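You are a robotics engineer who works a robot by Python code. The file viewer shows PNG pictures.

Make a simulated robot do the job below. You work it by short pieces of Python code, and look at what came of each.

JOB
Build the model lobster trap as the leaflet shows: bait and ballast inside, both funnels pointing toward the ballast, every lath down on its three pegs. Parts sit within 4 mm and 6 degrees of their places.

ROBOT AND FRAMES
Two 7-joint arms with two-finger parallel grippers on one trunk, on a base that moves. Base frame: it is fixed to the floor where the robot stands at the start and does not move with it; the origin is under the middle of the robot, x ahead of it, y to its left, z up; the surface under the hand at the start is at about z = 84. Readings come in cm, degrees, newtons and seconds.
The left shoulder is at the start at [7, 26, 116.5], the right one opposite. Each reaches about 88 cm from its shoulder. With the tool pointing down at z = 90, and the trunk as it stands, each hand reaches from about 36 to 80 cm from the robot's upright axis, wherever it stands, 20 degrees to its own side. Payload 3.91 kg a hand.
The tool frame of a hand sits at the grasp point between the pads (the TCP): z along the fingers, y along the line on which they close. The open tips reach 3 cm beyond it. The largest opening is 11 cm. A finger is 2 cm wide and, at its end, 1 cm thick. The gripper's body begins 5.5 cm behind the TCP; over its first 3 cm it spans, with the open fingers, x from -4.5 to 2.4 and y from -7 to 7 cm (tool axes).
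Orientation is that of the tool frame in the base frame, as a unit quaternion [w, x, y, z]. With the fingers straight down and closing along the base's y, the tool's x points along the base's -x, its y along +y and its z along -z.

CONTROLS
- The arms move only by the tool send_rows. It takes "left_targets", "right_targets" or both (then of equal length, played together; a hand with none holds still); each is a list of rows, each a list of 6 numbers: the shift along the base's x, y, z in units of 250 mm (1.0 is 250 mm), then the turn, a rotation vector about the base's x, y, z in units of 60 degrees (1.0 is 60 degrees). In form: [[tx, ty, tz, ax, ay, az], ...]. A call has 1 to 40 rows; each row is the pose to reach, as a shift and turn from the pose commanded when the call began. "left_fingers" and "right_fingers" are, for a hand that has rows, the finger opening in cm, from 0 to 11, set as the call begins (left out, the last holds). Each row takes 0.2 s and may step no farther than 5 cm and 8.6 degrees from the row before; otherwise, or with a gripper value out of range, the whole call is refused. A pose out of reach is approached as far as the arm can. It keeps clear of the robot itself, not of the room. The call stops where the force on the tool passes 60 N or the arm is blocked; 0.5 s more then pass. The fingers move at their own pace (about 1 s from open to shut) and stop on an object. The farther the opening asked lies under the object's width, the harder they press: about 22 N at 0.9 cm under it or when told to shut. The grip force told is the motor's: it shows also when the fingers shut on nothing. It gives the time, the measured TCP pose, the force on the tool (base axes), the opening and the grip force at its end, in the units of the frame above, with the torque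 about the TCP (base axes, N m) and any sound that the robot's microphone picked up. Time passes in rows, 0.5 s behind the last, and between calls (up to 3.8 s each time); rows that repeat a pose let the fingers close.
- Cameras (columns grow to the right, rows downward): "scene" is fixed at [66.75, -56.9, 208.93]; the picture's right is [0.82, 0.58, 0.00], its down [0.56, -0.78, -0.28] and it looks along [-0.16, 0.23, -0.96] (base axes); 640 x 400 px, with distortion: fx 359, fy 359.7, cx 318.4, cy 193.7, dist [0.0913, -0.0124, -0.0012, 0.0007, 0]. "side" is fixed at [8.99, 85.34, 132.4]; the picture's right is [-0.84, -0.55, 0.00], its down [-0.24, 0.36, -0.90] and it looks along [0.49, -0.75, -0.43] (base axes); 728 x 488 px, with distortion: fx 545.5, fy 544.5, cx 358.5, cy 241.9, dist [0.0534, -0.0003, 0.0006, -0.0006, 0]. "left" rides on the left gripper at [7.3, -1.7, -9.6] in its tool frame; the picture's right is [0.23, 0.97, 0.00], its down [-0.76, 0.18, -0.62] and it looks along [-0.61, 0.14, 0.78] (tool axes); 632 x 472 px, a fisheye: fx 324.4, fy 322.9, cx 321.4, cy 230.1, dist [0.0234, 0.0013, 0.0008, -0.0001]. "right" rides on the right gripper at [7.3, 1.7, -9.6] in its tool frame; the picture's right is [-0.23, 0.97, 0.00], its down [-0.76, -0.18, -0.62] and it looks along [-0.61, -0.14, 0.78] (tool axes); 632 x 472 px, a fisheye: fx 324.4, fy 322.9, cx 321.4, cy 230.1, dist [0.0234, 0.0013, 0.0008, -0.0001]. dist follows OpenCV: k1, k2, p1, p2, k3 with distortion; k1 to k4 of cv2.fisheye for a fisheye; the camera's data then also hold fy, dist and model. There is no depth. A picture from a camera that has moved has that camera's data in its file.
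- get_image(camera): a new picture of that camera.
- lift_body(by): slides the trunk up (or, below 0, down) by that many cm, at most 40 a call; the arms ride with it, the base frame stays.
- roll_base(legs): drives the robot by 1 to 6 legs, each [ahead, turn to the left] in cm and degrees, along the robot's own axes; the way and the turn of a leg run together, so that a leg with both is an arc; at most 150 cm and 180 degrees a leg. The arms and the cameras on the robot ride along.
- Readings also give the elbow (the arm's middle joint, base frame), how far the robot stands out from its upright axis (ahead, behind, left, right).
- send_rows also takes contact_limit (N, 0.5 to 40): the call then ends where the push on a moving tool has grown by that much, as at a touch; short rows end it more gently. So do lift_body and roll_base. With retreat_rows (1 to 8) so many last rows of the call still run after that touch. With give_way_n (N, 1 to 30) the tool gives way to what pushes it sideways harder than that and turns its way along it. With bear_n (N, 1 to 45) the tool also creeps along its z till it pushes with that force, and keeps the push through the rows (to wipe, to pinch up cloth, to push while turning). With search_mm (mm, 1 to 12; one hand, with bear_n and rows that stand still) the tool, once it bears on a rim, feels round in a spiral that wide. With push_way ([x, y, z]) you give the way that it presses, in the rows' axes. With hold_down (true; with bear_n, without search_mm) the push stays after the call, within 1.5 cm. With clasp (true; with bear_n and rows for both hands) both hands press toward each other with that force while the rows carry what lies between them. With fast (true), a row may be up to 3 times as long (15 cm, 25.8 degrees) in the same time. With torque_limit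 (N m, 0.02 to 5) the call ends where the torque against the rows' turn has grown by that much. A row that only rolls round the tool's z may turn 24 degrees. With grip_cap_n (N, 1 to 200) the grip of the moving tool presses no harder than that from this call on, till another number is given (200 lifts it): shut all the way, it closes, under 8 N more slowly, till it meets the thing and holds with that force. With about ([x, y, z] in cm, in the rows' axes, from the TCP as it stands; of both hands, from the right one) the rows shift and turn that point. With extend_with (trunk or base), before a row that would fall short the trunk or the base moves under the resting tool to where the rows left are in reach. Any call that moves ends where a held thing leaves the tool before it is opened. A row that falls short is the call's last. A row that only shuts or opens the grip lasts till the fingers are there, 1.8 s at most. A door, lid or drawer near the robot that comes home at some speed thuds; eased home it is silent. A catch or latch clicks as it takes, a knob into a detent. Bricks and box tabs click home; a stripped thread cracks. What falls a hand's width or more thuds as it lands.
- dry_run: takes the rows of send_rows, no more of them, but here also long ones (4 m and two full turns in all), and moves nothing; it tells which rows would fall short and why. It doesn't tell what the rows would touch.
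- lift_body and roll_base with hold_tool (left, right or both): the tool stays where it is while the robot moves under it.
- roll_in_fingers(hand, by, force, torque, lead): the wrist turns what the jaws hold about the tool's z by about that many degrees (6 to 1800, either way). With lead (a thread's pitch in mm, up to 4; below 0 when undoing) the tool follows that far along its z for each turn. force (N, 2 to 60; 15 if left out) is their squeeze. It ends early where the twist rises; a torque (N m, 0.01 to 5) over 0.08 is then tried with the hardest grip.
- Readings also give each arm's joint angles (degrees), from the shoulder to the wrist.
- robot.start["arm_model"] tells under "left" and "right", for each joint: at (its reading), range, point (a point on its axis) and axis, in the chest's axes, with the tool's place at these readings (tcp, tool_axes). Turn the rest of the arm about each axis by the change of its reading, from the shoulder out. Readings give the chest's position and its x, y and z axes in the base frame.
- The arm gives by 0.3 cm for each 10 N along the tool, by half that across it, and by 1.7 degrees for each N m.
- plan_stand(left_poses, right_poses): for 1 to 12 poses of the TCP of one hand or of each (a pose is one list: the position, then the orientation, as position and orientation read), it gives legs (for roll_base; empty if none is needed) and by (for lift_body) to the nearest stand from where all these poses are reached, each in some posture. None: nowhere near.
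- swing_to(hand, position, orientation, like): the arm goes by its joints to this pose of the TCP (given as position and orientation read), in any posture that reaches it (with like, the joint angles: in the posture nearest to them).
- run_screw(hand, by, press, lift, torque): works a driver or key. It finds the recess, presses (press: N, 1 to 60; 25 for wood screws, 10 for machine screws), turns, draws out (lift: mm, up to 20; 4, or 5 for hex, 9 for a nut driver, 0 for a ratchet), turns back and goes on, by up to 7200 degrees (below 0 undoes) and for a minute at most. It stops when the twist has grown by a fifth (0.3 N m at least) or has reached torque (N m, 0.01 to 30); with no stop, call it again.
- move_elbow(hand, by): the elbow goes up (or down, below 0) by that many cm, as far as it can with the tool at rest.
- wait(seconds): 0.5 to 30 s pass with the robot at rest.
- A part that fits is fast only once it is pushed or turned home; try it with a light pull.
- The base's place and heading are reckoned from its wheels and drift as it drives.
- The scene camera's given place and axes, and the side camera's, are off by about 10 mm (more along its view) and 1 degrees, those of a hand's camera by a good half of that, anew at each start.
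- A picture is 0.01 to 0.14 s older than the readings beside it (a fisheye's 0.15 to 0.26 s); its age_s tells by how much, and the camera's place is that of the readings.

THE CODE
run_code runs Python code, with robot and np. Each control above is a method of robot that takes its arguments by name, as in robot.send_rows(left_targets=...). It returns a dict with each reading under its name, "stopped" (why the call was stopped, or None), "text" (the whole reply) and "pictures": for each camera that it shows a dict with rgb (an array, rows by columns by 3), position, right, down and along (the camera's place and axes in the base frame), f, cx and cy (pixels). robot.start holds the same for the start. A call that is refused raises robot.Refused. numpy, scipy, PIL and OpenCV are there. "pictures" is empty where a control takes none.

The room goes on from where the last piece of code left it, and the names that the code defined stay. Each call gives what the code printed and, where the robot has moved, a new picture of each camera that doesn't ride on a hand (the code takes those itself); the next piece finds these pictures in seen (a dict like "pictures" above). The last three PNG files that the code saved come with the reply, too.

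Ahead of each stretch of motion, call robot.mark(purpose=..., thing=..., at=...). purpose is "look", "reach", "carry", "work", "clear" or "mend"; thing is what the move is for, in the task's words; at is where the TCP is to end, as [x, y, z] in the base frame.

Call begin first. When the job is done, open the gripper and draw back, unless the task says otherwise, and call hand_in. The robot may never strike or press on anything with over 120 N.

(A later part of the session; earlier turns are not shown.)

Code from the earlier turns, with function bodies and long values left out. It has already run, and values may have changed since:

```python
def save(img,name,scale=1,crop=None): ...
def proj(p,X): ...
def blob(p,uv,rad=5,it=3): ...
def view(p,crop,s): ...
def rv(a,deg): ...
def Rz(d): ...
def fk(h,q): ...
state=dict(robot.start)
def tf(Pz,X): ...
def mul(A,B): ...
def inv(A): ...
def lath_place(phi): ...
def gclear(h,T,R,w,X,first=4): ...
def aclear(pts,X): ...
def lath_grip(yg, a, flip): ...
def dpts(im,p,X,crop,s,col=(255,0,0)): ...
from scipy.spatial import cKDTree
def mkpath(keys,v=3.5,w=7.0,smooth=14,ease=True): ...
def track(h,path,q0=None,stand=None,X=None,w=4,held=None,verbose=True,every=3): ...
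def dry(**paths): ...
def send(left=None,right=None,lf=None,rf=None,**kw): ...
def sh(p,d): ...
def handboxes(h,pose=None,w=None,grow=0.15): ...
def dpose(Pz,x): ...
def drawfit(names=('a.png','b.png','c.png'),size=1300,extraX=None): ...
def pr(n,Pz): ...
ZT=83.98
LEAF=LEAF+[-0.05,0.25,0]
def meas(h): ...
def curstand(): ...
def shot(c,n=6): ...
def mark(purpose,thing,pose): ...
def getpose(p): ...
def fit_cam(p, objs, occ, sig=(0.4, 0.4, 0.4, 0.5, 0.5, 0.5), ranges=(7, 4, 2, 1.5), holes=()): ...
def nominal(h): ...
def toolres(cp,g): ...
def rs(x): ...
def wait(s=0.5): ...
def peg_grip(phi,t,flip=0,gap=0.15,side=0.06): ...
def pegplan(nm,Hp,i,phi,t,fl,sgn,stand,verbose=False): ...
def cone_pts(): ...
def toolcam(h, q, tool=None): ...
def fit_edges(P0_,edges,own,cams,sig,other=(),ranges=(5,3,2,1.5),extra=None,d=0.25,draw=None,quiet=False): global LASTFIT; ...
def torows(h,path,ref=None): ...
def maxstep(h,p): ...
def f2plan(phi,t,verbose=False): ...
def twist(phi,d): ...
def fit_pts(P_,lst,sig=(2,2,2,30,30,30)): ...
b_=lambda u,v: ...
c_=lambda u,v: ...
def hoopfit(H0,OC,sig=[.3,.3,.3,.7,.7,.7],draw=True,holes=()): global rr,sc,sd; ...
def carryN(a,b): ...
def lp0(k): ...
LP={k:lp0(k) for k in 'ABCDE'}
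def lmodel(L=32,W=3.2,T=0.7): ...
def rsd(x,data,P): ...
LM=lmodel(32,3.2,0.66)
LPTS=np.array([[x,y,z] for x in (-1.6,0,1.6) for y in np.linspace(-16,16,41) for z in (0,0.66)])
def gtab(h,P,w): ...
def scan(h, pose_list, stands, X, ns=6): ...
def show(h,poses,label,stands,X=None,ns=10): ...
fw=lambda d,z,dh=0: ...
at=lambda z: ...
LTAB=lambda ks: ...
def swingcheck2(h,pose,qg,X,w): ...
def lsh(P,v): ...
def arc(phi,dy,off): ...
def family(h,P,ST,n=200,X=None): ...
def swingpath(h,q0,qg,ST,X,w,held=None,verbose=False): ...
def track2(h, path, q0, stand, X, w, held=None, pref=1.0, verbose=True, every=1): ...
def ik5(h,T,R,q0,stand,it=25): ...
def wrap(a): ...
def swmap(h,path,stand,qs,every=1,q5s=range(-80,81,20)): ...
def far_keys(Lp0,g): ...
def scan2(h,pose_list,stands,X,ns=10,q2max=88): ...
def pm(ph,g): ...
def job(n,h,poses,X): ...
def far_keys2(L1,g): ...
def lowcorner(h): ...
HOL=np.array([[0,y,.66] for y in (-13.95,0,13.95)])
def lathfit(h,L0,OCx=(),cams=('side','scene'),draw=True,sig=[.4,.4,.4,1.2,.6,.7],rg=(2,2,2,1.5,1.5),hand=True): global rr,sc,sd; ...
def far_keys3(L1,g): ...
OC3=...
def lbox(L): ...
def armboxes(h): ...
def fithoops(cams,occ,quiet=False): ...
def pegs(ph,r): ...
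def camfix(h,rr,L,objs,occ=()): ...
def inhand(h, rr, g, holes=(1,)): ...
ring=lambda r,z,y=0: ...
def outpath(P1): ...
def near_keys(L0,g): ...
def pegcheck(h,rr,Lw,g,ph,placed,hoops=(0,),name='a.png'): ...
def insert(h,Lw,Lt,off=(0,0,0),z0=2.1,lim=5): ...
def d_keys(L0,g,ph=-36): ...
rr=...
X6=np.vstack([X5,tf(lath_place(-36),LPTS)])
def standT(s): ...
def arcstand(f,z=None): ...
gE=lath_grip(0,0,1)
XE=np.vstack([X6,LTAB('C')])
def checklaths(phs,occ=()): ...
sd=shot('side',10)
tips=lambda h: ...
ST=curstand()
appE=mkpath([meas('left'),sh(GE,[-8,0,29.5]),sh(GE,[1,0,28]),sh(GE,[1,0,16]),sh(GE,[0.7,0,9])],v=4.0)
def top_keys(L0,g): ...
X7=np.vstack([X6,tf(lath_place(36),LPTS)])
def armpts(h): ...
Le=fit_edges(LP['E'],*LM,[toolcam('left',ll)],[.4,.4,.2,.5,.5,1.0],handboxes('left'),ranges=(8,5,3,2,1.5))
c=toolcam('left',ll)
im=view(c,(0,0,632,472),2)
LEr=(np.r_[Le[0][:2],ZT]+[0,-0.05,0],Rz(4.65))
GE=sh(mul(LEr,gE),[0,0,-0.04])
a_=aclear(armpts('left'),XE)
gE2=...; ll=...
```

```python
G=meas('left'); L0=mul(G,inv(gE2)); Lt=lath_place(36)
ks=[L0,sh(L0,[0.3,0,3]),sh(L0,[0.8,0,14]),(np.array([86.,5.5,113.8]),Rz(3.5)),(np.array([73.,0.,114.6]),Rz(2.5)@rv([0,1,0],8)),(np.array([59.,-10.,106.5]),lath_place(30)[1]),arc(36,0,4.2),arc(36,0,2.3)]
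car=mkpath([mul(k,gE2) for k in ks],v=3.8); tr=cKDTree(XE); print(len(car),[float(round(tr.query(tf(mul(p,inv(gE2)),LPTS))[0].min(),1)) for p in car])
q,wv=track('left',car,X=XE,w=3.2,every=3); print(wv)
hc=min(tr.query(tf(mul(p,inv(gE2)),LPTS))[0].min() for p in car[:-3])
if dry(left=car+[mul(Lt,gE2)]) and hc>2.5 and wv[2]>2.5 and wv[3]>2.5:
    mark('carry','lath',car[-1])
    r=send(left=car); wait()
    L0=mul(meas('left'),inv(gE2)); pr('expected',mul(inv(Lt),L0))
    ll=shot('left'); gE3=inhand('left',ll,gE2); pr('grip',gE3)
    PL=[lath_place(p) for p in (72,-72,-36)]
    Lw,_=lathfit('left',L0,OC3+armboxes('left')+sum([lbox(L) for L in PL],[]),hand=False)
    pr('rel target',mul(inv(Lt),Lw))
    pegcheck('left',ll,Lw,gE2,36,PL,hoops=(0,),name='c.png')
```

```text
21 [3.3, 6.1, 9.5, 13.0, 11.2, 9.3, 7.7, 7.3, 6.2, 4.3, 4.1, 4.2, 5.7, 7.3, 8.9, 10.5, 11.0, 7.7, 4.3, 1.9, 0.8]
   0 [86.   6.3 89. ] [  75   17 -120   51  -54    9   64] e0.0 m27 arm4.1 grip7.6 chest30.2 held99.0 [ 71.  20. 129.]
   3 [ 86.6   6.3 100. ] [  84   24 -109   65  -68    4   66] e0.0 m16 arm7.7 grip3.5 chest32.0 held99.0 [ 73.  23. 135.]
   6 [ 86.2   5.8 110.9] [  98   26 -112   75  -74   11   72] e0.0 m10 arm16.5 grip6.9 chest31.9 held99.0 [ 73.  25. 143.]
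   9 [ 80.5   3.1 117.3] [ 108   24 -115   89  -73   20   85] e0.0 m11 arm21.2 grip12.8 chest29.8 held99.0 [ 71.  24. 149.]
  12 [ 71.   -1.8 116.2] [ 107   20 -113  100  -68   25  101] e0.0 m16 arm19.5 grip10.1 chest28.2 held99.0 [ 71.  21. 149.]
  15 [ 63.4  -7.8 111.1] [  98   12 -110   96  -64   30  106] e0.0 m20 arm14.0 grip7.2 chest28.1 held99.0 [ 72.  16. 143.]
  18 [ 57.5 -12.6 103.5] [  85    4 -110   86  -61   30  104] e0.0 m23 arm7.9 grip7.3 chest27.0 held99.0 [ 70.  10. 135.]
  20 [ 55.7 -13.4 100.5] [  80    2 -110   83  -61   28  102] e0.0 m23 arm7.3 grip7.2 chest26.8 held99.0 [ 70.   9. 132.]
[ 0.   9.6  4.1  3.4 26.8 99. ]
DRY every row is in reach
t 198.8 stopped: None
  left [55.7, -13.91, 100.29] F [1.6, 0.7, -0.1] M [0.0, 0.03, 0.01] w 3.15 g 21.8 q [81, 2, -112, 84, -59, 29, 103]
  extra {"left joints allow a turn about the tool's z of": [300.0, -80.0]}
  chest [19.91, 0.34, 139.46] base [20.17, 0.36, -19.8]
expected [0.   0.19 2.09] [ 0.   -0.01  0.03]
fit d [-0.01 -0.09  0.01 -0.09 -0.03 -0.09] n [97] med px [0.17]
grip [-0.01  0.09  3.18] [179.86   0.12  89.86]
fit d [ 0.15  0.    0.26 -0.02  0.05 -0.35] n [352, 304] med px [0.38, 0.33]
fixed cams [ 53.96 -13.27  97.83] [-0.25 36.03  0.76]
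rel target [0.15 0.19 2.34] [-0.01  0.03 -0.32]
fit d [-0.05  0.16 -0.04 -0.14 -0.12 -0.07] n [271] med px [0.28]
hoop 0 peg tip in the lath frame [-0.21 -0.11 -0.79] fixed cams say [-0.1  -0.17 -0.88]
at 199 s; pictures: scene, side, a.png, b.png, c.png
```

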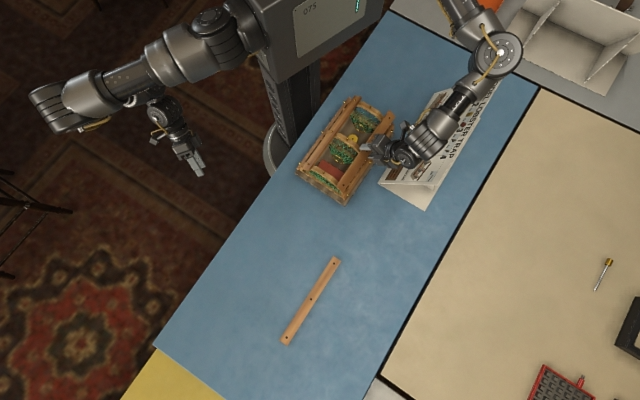

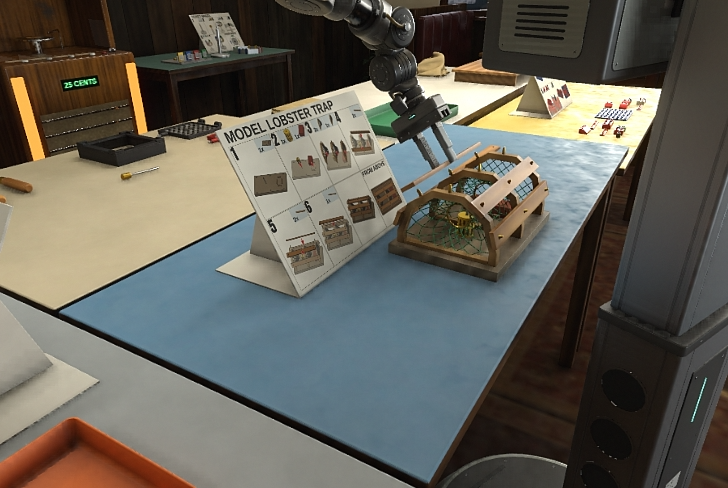

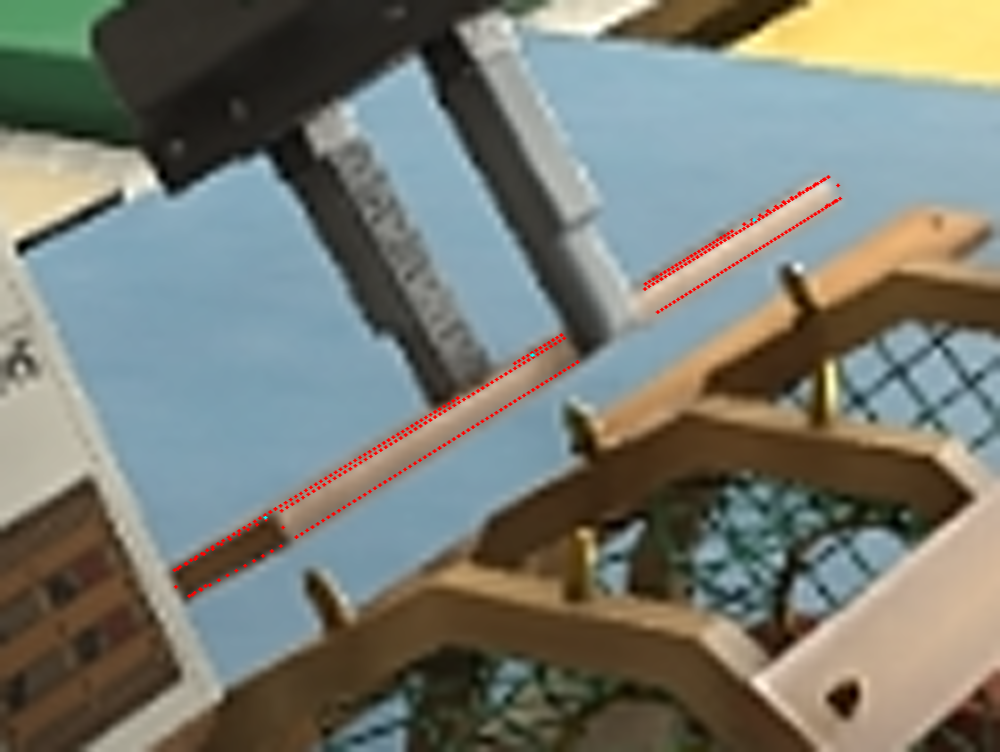

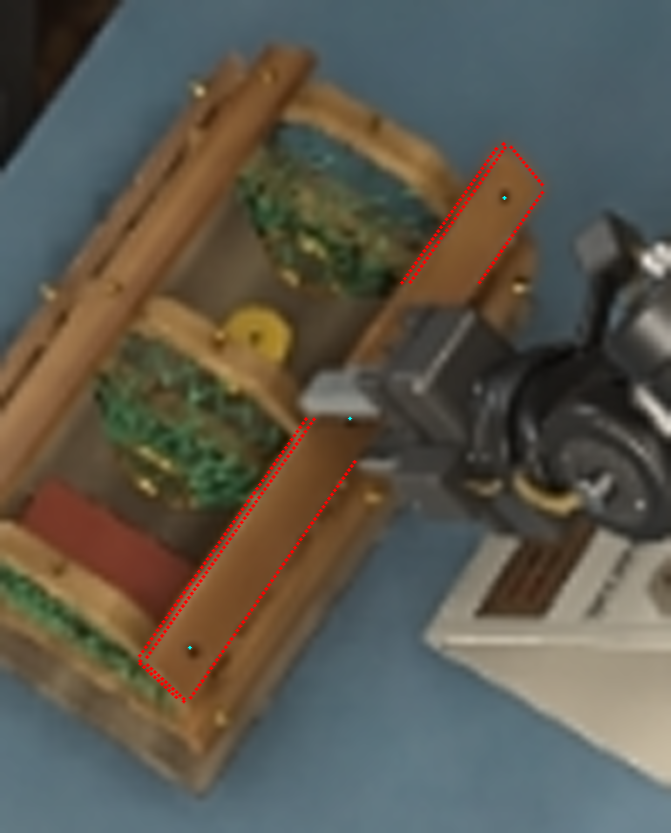

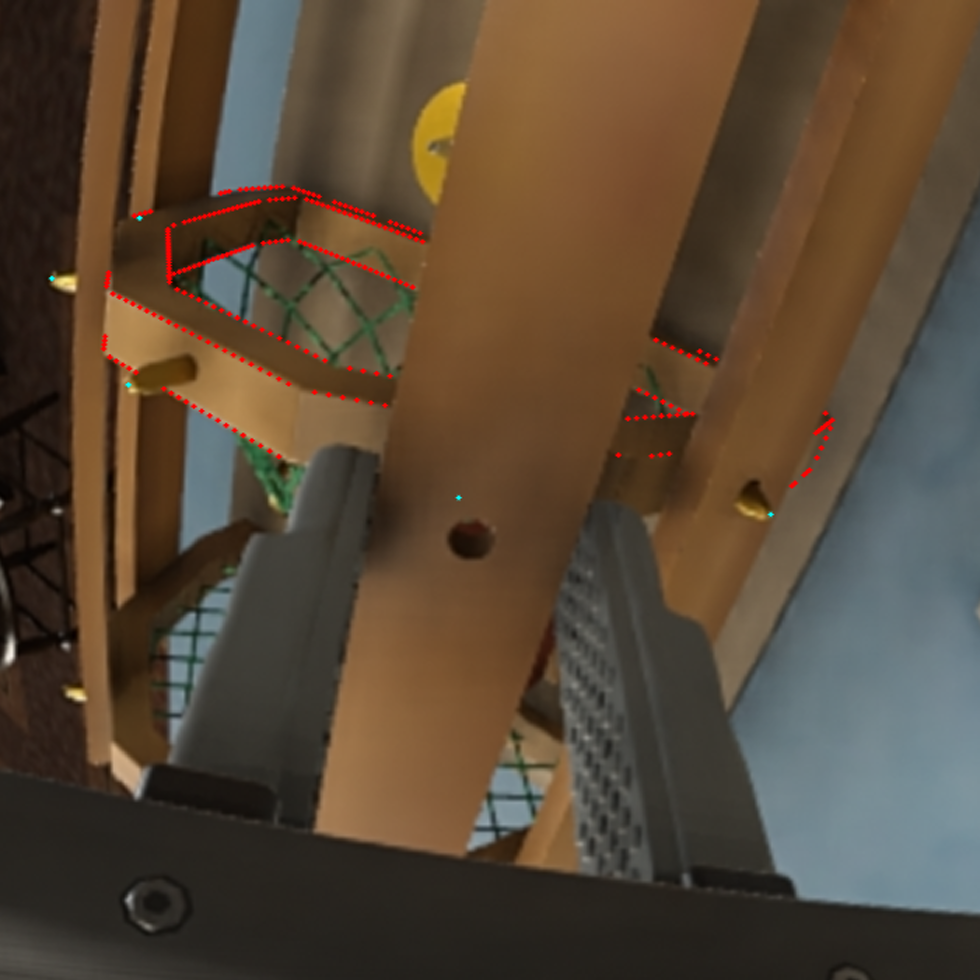

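```python
sc=shot('scene',20)
def holefit(Lw,cams_holes,occ,sig=[.3,.3,.3,.5,.4,.6],s=0.12):
    obs=[]
    for p,idx,rad in cams_holes:
        for i in idx:
            uv=proj(p,tf(Lw,HOL[i]-[0,0,0.05]))[0]; b=blob(p,uv,rad,5); obs.append((p,i,b)); print('hole',i,np.round(b-uv,2))
    ex=lambda Pz:np.concatenate([(proj(p,tf(Pz,HOL[i]-[0,0,0.05]))[0]-b)/s for p,i,b in obs])
    L=fit_edges(Lw,*LM,[sd,sc],sig,occ,ranges=(1.5,1.5,1.5),extra=ex); print('resid px',np.round(ex(L)*s,2)); return L
occ=handboxes('left')+OC3+armboxes('left')+sum([lbox(L) for L in PL],[])
Lw1=holefit(Lw,[(sc,(0,2),2)],occ); pr('rel',mul(inv(Lt),Lw1))
drawfit(names=('a.png','b.png'),size=1100,extraX=tf(Lw1,HOL))
pegcheck('left',ll,Lw1,gE2,36,PL,hoops=(0,-1),name='c.png')
```

```text
hole 0 [0.67 0.64]
hole 2 [ 0.14 -0.17]
fit d [0.15 0.03 0.01 0.07 0.02 0.66] n [349, 305] med px [0.39, 0.59]
resid px [-0.03 -0.13 -0.07  0.08]
rel [0.29 0.22 2.35] [0.06 0.05 0.34]
fit d [ 0.05  0.08 -0.06  0.09  0.18 -0.06] n [273] med px [0.36]
hoop 0 peg tip in the lath frame [-0.23 -0.12 -0.8 ] fixed cams say [-0.24 -0.19 -0.89]
fit d [ 0.14 -0.06 -0.11  0.    0.13 -0.05] n [102] med px [0.46]
hoop -1 peg tip in the lath frame [ -0.2  -14.07  -0.83] fixed cams say [ -0.37 -14.19  -0.87]
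at 199 s; pictures: a.png, b.png, c.png
```

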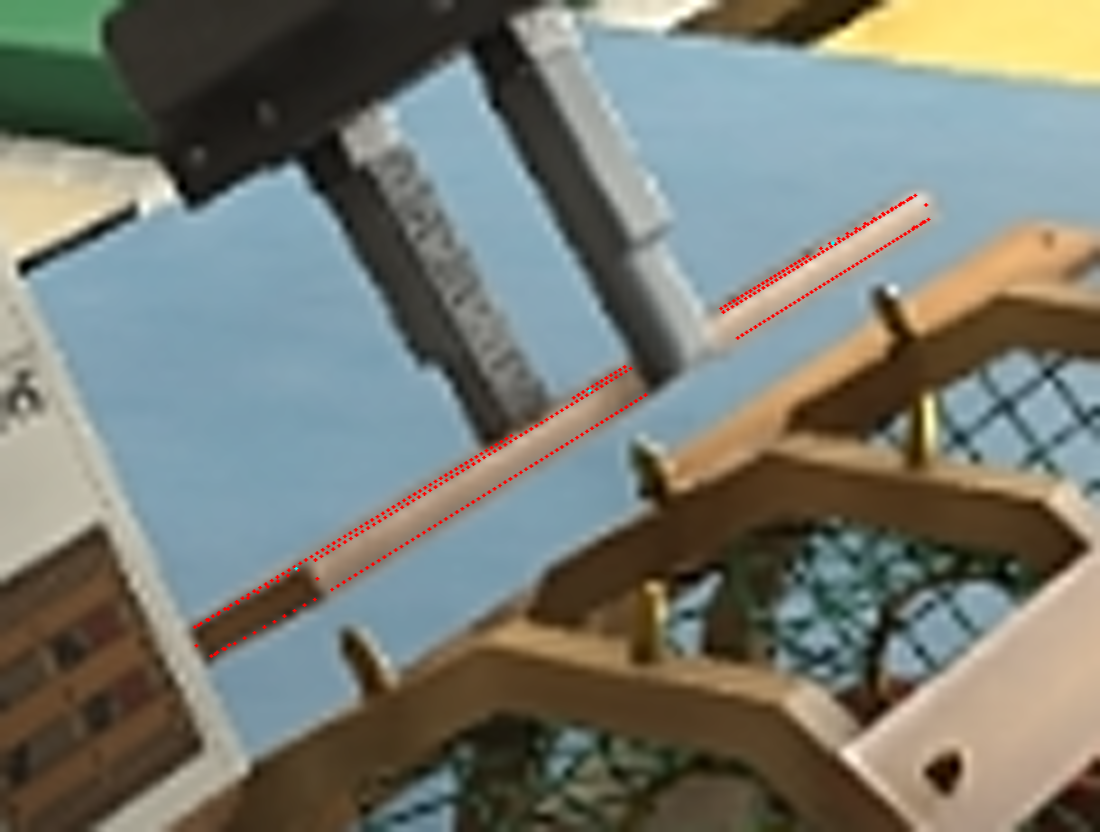

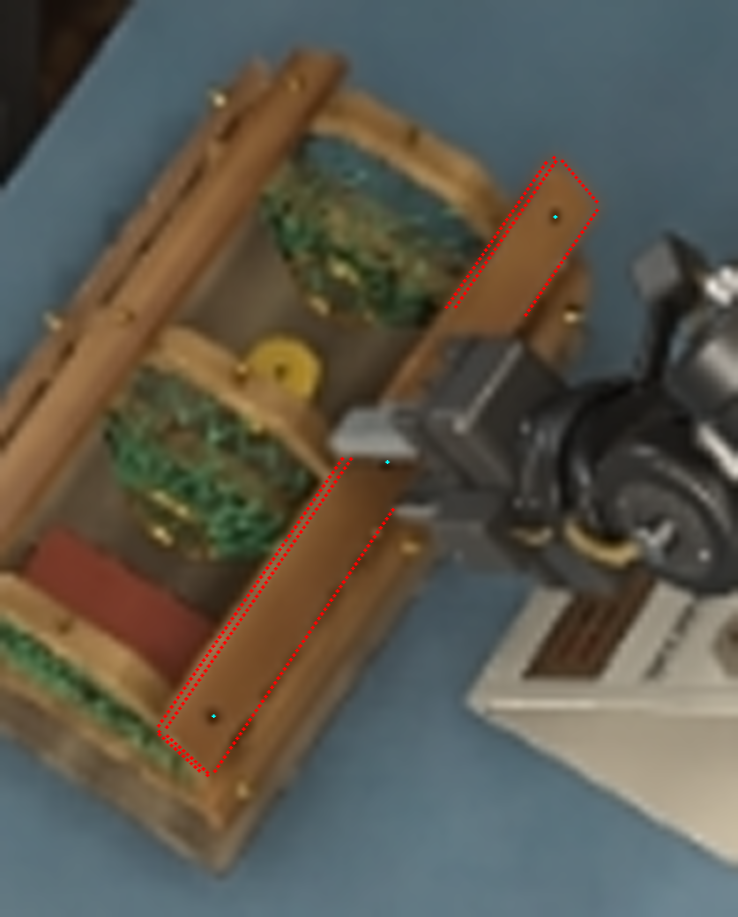

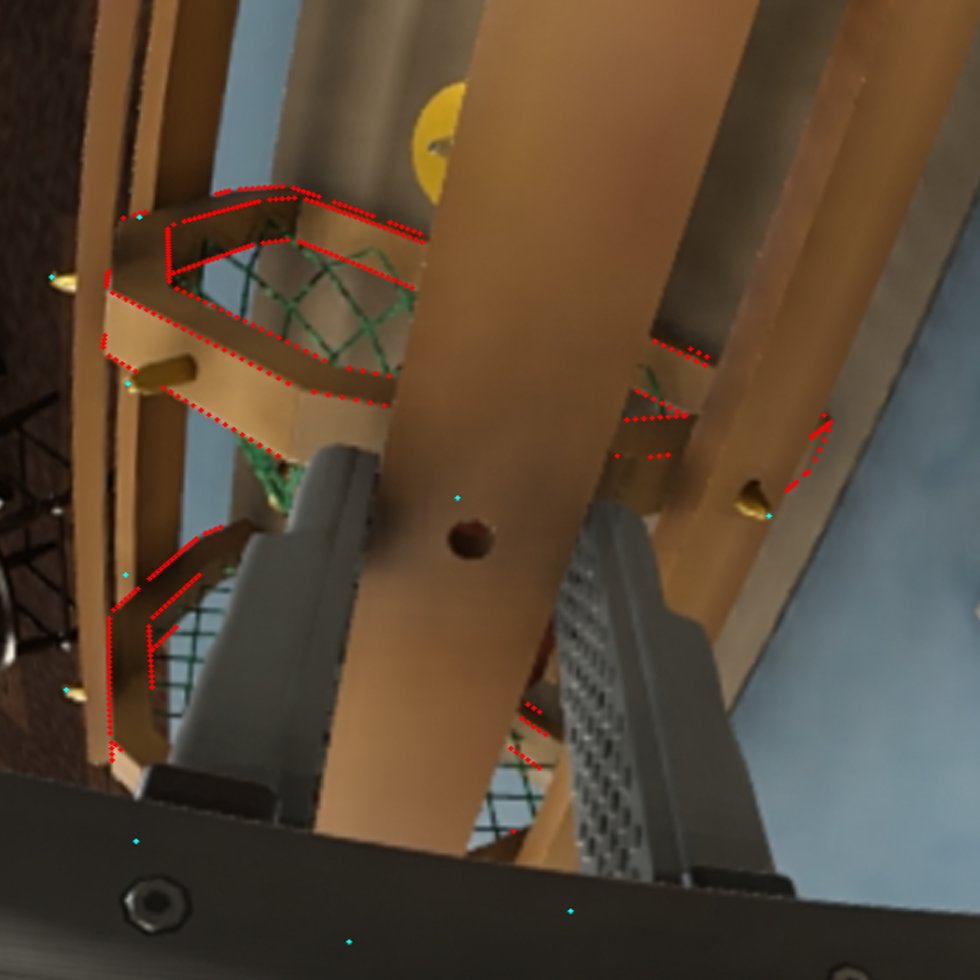

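```python
Lw=dpose(Lt,np.array([0.23,0.17,2.31,0,0,0.05]))
d=insert('left',Lw,Lt,(0.01,0,0),z0=2.05)
Lw2,_=lathfit('left',lsh(Lt,[0,0,max(0,d[2])]),OC3+armboxes('left')+sum([lbox(L) for L in PL],[]),hand=False)
pr('rel target',mul(inv(Lt),Lw2)); save(view(rr,(150,100,480,340),3),'c.png')
```

```text
t 202.1 stopped: stopped in row 10 (left hand): the force on the tool changed by as much as was asked; the commanded pose now lies on the row's line, as far along as the tool got
  left [54.17, -14.14, 98.72] F [0.8, 0.2, 0.5] M [0.0, -0.05, -0.02] w 3.15 g 22.0 q [79, 1, -112, 83, -58, 27, 104]
  extra {"left joints allow a turn about the tool's z of": [300.0, -80.0], 'stopped in row 10 (left hand)': "the force on the tool changed by as much as was asked; the commanded pose now lies on the row's line, as far along as the tool got"}
  chest [19.91, 0.32, 139.45] base [20.17, 0.36, -19.8]
tool rel [ 0.06 -0.06  0.23] F lath frame [0.4 0.2 0.9]
fit d [-0.    0.04 -0.12  0.12  0.06 -0.09] n [347, 305] med px [0.4, 0.35]
fixed cams [ 52.53 -13.45  96.11] [ 0.05 36.06  1.04]
rel target [-0.    0.04  0.11] [ 0.12  0.06 -0.09]
at 202 s; pictures: scene, side, a.png, b.png, c.png
```

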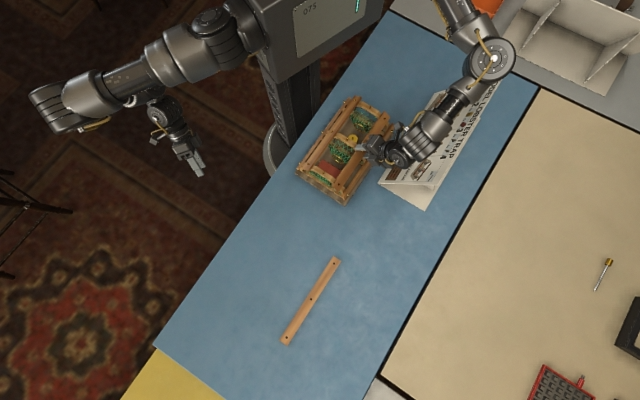

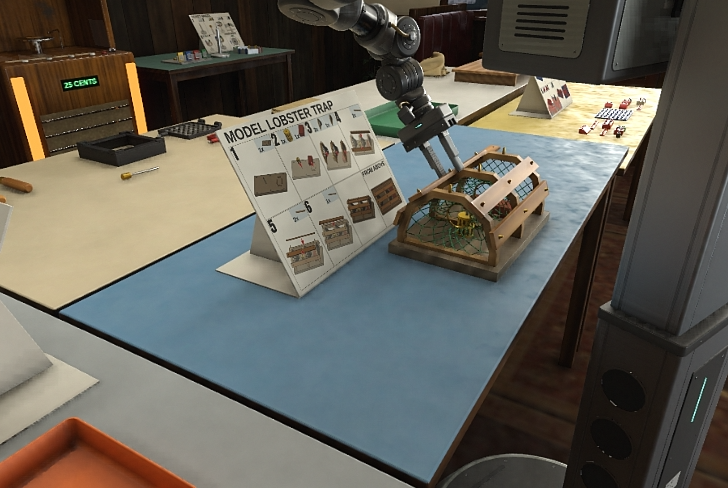

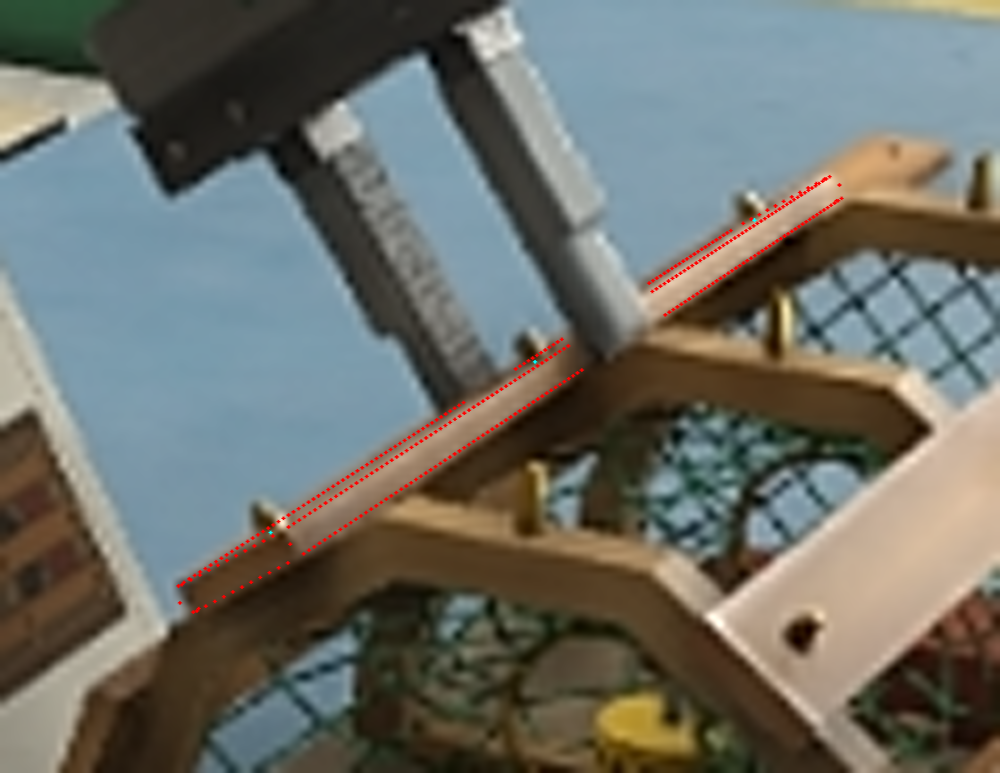

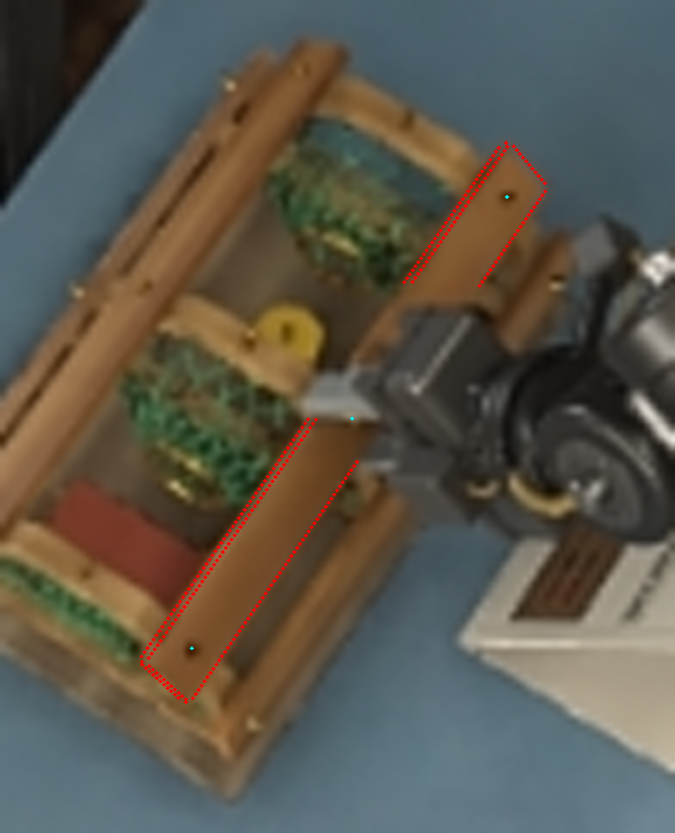

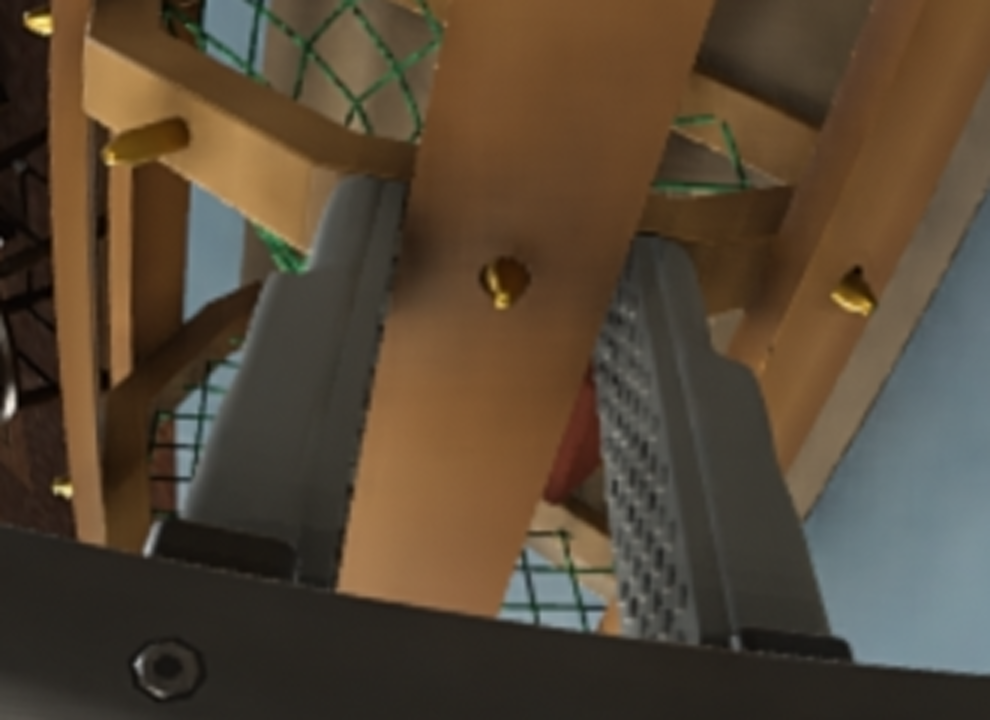

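```python
G=meas('left'); n=Lt[1][:,2]; ST=curstand()
parkL=(np.array([54.,20.,110.]),Rz(-15)@mul(lath_place(8),gE2)[1])
ret=mkpath([G,sh(G,n*2.8),sh(G,n*4+[0,5,4]),parkL],v=4.0); print(len(ret),[float(round(min(gclear('left',*p,4.2,X7,0)),1)) for p in ret])
q,wv=track('left',ret,X=X7,w=4.2,verbose=False); print(np.round(q),wv)
gC=lath_grip(1.8,-5,0); GC=mul(LP['C'],gC)
appC=mkpath([meas('right'),sh(GC,[-10,2,9]),sh(GC,[0,0,3.5])],v=4.3,w=7.5); print(len(appC),[float(round(min(gclear('right',*p,4.8,X7,0)),1)) for p in appC],[float(round(gtab('right',p,4.8),1)) for p in appC])
car=mkpath(top_keys(LP['C'],gC),v=4.0)
ok=dry(right=appC+[GC]+car+[mul(lath_place(0),gC)]) and dry(left=ret)
if ok and wv[2]>3:
    mark('clear','lath',parkL)
    r=send(left=[sh(G,n*0.02)],lf=4.2)
    r=send(left=ret[:2])
    mark('reach','lath',appC[-1])
    r=send(left=ret[2:],right=appC,rf=4.8); wait()
    rr=shot('right')
    Lc=fit_edges(LP['C'],*LM,[toolcam('right',rr)],[.5,.5,.2,.5,.5,1.0],handboxes('right'),ranges=(12,8,4,2,1.5)); pr('C in hand cam',Lc); pr('C',LP['C'])
    drawfit(names=('a.png',),size=1000,extraX=tf(Lc,HOL[1:]))
    sd=shot('side',10); sc=shot('scene',10); checklaths((72,-72,-36,36),armboxes('left')+armboxes('right')+handboxes('left'))
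```

```text
12 [1.4, 3.7, 6.2, 7.2, 7.0, 7.3, 8.6, 10.4, 12.9, 14.3, 14.8, 14.9]
[ 137.   13. -145.  142.  -16.   14.   96.] [33.1  2.   7.4  7.4 11.5 99. ]
15 [29.3, 27.0, 24.9, 23.0, 21.5, 20.6, 20.4, 20.7, 21.7, 22.9, 23.7, 24.8, 25.9, 26.7, 27.2] [11.3, 11.4, 11.4, 11.4, 11.4, 11.5, 11.5, 11.5, 11.6, 11.7, 11.6, 10.3, 8.3, 6.9, 6.3]
DRY every row is in reach
DRY left hand would fall short: row 10, 11, 12 (row 10: joint 3, 4 at its end (1 is at the shoulder); short by 2.0 cm and 3.0 degrees; the last pose is in reach with the trunk moved by -30.0 cm; with extend_with the robot looks for a place from which the rows are in reach)
at 202 s; pictures: scene, side
```

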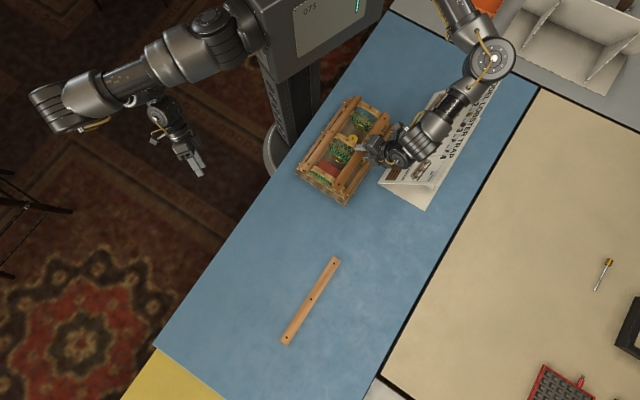

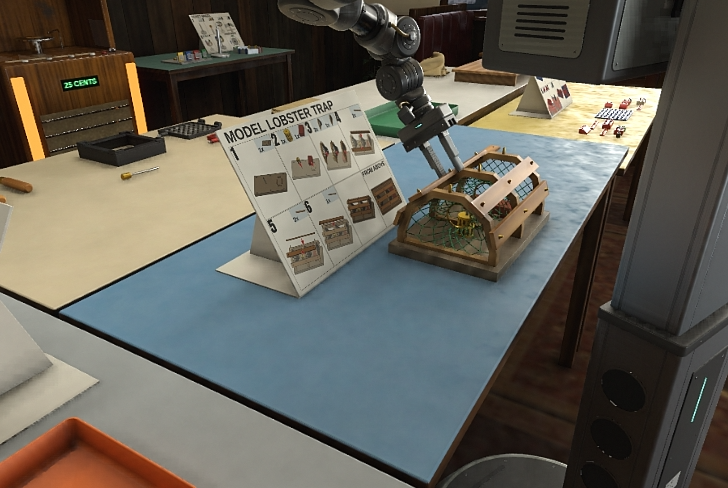

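```python
parkL=(np.array([59.,10.,108.]),Rz(-15)@mul(lath_place(18),gE2)[1])
ret=mkpath([G,sh(G,n*2.8),sh(G,n*4+[0,4,3]),parkL],v=4.0); gc=[float(round(min(gclear('left',*p,4.2,X7,0)),1)) for p in ret]; print(len(ret),gc)
q,wv=track('left',ret,X=X7,w=4.2,verbose=False); print(np.round(q),wv)
if dry(left=ret) and wv[2]>4 and min(gc[1:])>3:
    mark('clear','lath',parkL)
    r=send(left=[sh(G,n*0.02)],lf=4.2)
    r=send(left=ret[:2])
    mark('reach','lath',appC[-1])
    r=send(left=ret[2:],right=appC,rf=4.8); wait()
    rr=shot('right')
    Lc=fit_edges(LP['C'],*LM,[toolcam('right',rr)],[.5,.5,.2,.5,.5,1.0],handboxes('right'),ranges=(12,8,4,2,1.5)); pr('C in hand cam',Lc); pr('C',LP['C'])
    drawfit(names=('a.png',),size=1000,extraX=tf(Lc,HOL[1:]))
    sd=shot('side',10); sc=shot('scene',10); checklaths((72,-72,-36,36),armboxes('left')+armboxes('right')+handboxes('left'))
```

```text
9 [1.4, 3.8, 6.2, 7.2, 7.5, 8.2, 9.0, 9.0, 9.1]
[  96.   33. -114.  129.  -68.    9.   98.] [ 0.  15.3  7.4  7.4 17.9 99. ]
DRY every row is in reach
t 202.9 stopped: None
  left [54.16, -14.14, 98.7] F [-0.5, 0.8, 0.3] M [-0.04, -0.04, -0.02] w 4.15 g 0.0 q [79, 1, -112, 83, -58, 27, 104]
  extra {"left joints allow a turn about the tool's z of": [300.0, -80.0]}
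  chest [19.91, 0.33, 139.46] base [20.17, 0.36, -19.8]
t 204.4 stopped: None
  left [56.26, -11.76, 103.06] F [-1.1, 0.4, 0.7] M [0.01, 0.01, 0.03] w 4.15 g 0.0 q [84, 7, -109, 90, -62, 29, 105]
  extra {"left joints allow a turn about the tool's z of": [300.0, -70.0]}
  chest [19.91, 0.4, 139.46] base [20.17, 0.36, -19.8]
t 209.0 stopped: None
  left [59.29, 9.11, 108.12] F [0.7, 0.1, -0.4] M [0.02, -0.01, -0.01] w 4.15 g 0.0 q [97, 33, -114, 129, -68, 9, 98]
  right [65.99, -61.06, 90.45] F [0.0, 0.1, -0.1] M [-0.04, 0.01, -0.04] w 4.76 g 0.0 q [71, 17, -118, 18, -59, 19, -8]
  extra {"left joints allow a turn about the tool's z of": [270.0, -70.0], "right joints allow a turn about the tool's z of": [180.0, -190.0]}
  chest [19.93, 0.32, 139.48] base [20.17, 0.36, -19.8]
fit d [ 0.03 -0.    0.02  0.12 -0.2   0.3 ] n [223] med px [0.1]
C in hand cam [ 66.71 -62.2   84.  ] [ 0.12 -0.2   1.87]
C [ 66.68 -62.2   83.98] [0.   0.   1.57]
lath 72 [0.01 0.06 0.1 ] [-0.09 -0.07  0.12]
lath -72 [0.05 0.19 0.16] [-0.07  0.13  0.05]
lath -36 [-0.02  0.01  0.09] [-0.08 -0.26  0.04]
lath 36 [ 0.1  -0.06  0.05] [ 0.13  0.49 -0.02]
at 210 s; pictures: scene, side, a.png
```

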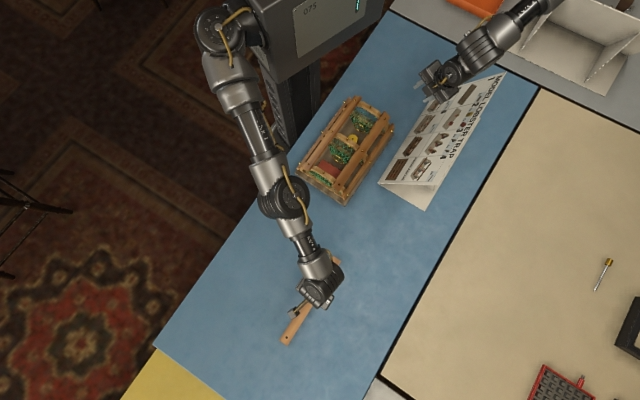

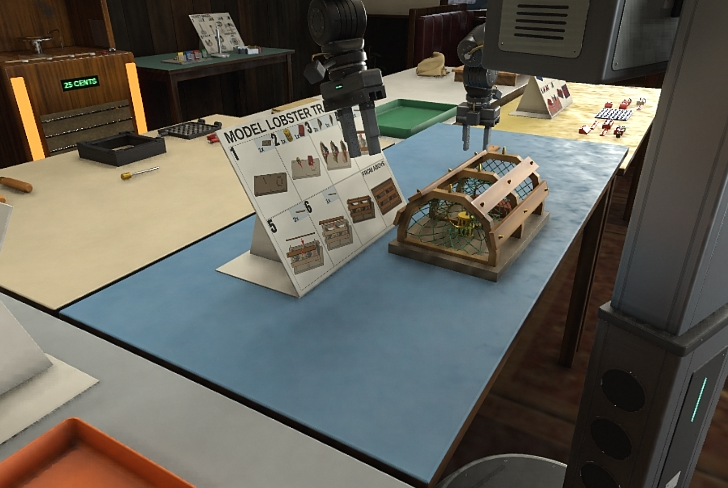

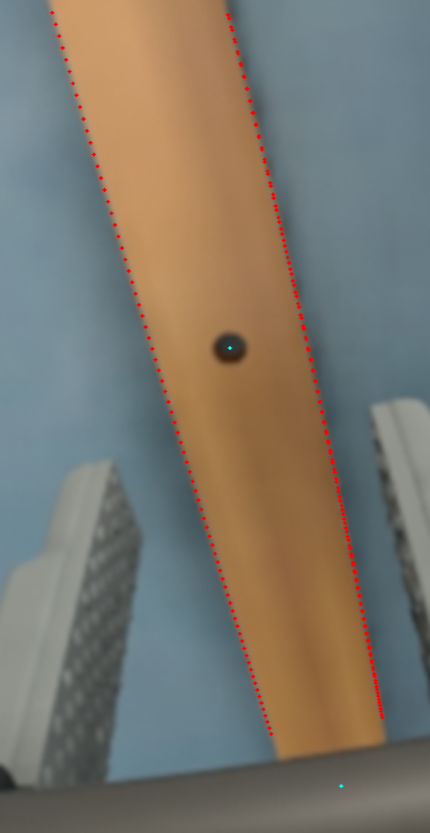

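```python
LCr=(np.r_[Lc[0][:2],ZT],Rz(1.8)); gC=lath_grip(2.2,-6,0); GC=sh(mul(LCr,gC),[0,0,-0.07])
desc=[sh(GC,[0,0,z]) for z in (2.8,1.8,0.9,0.35,0.1,0)]
car=mkpath(top_keys(LCr,gC),v=3.8)
q,wv=track('right',desc+car,X=X7,w=3.2,every=3); print(wv)
if dry(right=desc+car+[mul(lath_place(0),gC)]):
    mark('reach','lath',GC)
    r=send(right=desc,contact_limit=3); print('low corner',lowcorner('right'))
    if lowcorner('right')<84.22 and abs(r['right_wrist_force'][2])<4:
        r=send(right=[meas('right')],rf=0); wait(); rr=shot('right'); G=meas('right'); print('low corner',lowcorner('right'))
        gC2=inhand('right',rr,mul(inv(LCr),G),holes=(1,)); pr('grip',gC2); pr('by readings',mul(inv(LCr),G))
        drawfit(names=('a.png',),size=1000,extraX=tf(inv(gC2),HOL[1:2]))
```

```text
0 [ 66.6 -59.7  89.9] [  71   18 -116   21  -59   15   -7] e0.0 m19 arm19.6 grip26.6 chest31.0 held99.0 [ 48. -46. 126.]
   3 [ 66.6 -59.7  87.5] [  69   14 -135   19  -47   29    6] e0.0 m12 arm17.2 grip26.3 chest29.8 held99.0 [ 48. -44. 124.]
   6 [ 66.6 -59.6  89. ] [  71   17 -125   24  -54   20    0] e0.0 m22 arm18.8 grip26.4 chest30.8 held99.0 [ 47. -46. 126.]
   9 [ 62.1 -53.9  97.4] [ 77  37 -99  72 -72 -10  14] e0.0 m12 arm25.7 grip21.3 chest33.2 held99.0 [ 41. -56. 132.]
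  12 [ 56.3 -45.8 102.5] [  87   40 -108  103  -75  -11   42] e0.0 m9 arm23.0 grip15.5 chest31.9 held99.0 [ 40. -57. 137.]
  15 [ 51.3 -36.5 105.7] [  96   32 -117  124  -73  -11   70] e0.0 m11 arm21.3 grip12.4 chest22.7 held99.0 [ 44. -54. 141.]
  18 [ 48.9 -25.6 105.5] [  97   12 -120  131  -70  -12   96] e0.0 m13 arm20.2 grip11.8 chest16.6 held99.0 [ 52. -43. 143.]
  21 [ 46.9 -14.6 104.5] [  96   -8 -118  128  -69  -10  113] e0.0 m15 arm18.9 grip10.6 chest11.2 held99.0 [ 56. -31. 142.]
  23 [ 46.9 -11.1 103.3] [  94  -14 -117  124  -70  -10  115] e0.0 m9 arm18.2 grip9.8 chest10.0 held99.0 [ 56. -27. 140.]
[ 0.   9.1 16.8  9.8 10.  99. ]
DRY every row is in reach
t 212.0 stopped: None
  right [66.05, -60.41, 87.21] F [-0.1, -0.7, 1.3] M [-0.01, -0.02, -0.04] w 4.76 g 0.0 q [68, 14, -135, 18, -47, 30, 6]
  extra {"right joints allow a turn about the tool's z of": [170.0, -190.0]}
  chest [19.94, 0.37, 139.47] base [20.17, 0.36, -19.8]
low corner 84.12
t 213.1 stopped: None
  right [66.11, -60.38, 87.23] F [-0.2, -0.9, 0.5] M [-0.03, -0.03, 0.01] w 3.13 g 21.3 q [68, 14, -135, 17, -47, 30, 6]
  extra {'left_mean force': [0.05, 0.13, -0.06], 'right_mean force': [-0.33, 0.05, 0.24], "right joints allow a turn about the tool's z of": [170.0, -190.0]}
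  chest [19.92, 0.36, 139.47] base [20.17, 0.36, -19.8]
low corner 84.14
fit d [ 0.08 -0.03 -0.05  0.31 -0.02 -0.13] n [106] med px [0.1]
grip [-0.02  2.65  3.28] [-179.83   -5.9   -89.86]
by readings [0.06 2.61 3.25] [-179.81   -5.6   -90.  ]
at 214 s; pictures: scene, side, a.png
```

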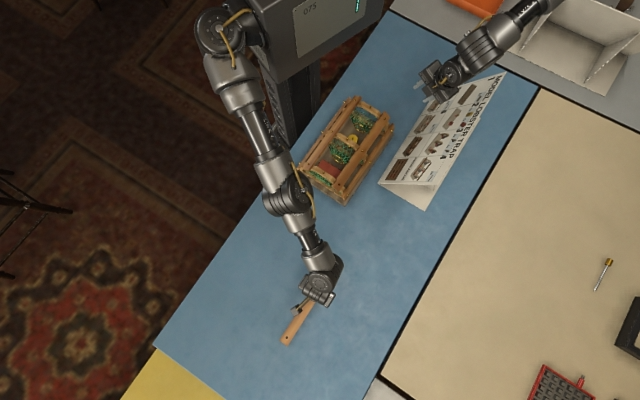

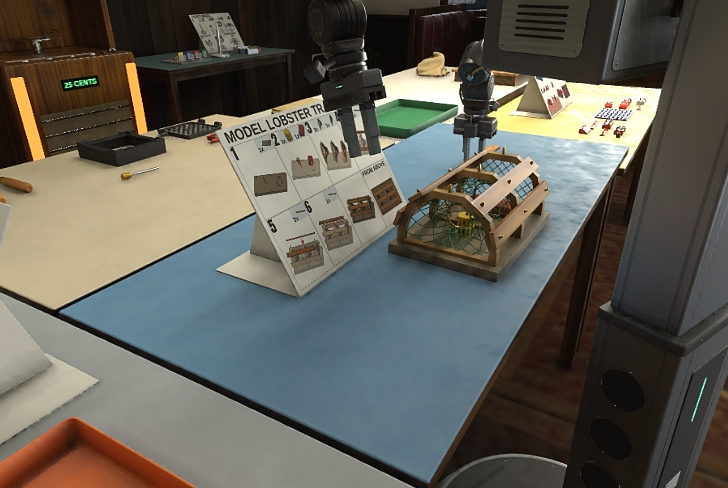

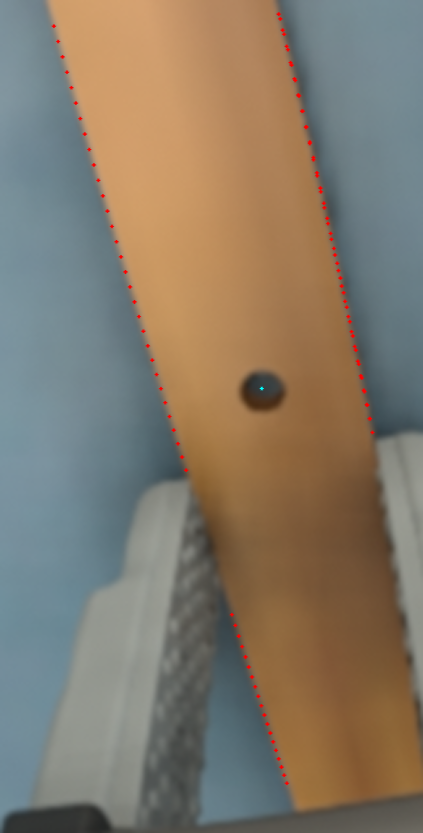

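```python
G=meas('right'); L0=mul(G,inv(gC2)); Lt=lath_place(0)
car=mkpath(top_keys(L0,gC2),v=3.6); tr=cKDTree(X7); hc=[float(round(tr.query(tf(mul(p,inv(gC2)),LPTS))[0].min(),1)) for p in car]; print(hc)
if dry(right=car+[mul(Lt,gC2)]) and min(hc[:-3])>2:
    mark('carry','lath',car[-1])
    r=send(right=car); wait()
    L0=mul(meas('right'),inv(gC2)); pr('expected',mul(inv(Lt),L0))
    gC3=inhand('right',shot('right'),gC2); pr('grip',gC3)
    PL=[lath_place(p) for p in (72,-72,-36,36)]
    Lw,_=lathfit('right',L0,OC3+armboxes('right')+sum([lbox(L) for L in PL],[]),hand=False)
    pr('rel target',mul(inv(Lt),Lw))
    pegcheck('right',rr,Lw,gC2,0,PL,hoops=(0,),name='c.png')
```

```text
[17.7, 16.2, 14.3, 12.2, 10.0, 7.4, 5.0, 3.3, 3.8, 4.1, 3.7, 3.3, 3.1, 2.9, 3.0, 2.7, 1.9, 1.2, 0.8]
DRY every row is in reach
t 217.9 stopped: None
  right [46.72, -11.47, 103.39] F [0.1, 0.6, 0.0] M [0.01, -0.01, 0.03] w 3.13 g 22.2 q [93, -14, -116, 124, -71, -10, 115]
  extra {"right joints allow a turn about the tool's z of": [50.0, -280.0]}
  chest [19.93, 0.38, 139.5] base [20.17, 0.36, -19.8]
expected [-0.09  0.01  2.29] [-0.18 -0.03  0.19]
fit d [-0.   -0.02 -0.03 -0.23  0.02 -0.12] n [106] med px [0.18]
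grip [-0.02  2.66  3.32] [-179.8    -5.67  -89.74]
fit d [ 0.19 -0.19 -0.08 -0.15 -0.15 -0.43] n [312, 84] med px [0.18, 0.19]
fixed cams [ 47.01 -13.78 100.05] [-0.32 -0.18  0.91]
rel target [ 0.1  -0.18  2.22] [-0.32 -0.18 -0.24]
fit d [ 0.04  0.05  0.12 -0.23 -0.08 -0.  ] n [142] med px [0.45]
hoop 0 peg tip in the lath frame [-0.03  0.14 -0.72] fixed cams say [-0.07  0.2  -0.76]
at 218 s; pictures: scene, side, a.png, b.png, c.png
```

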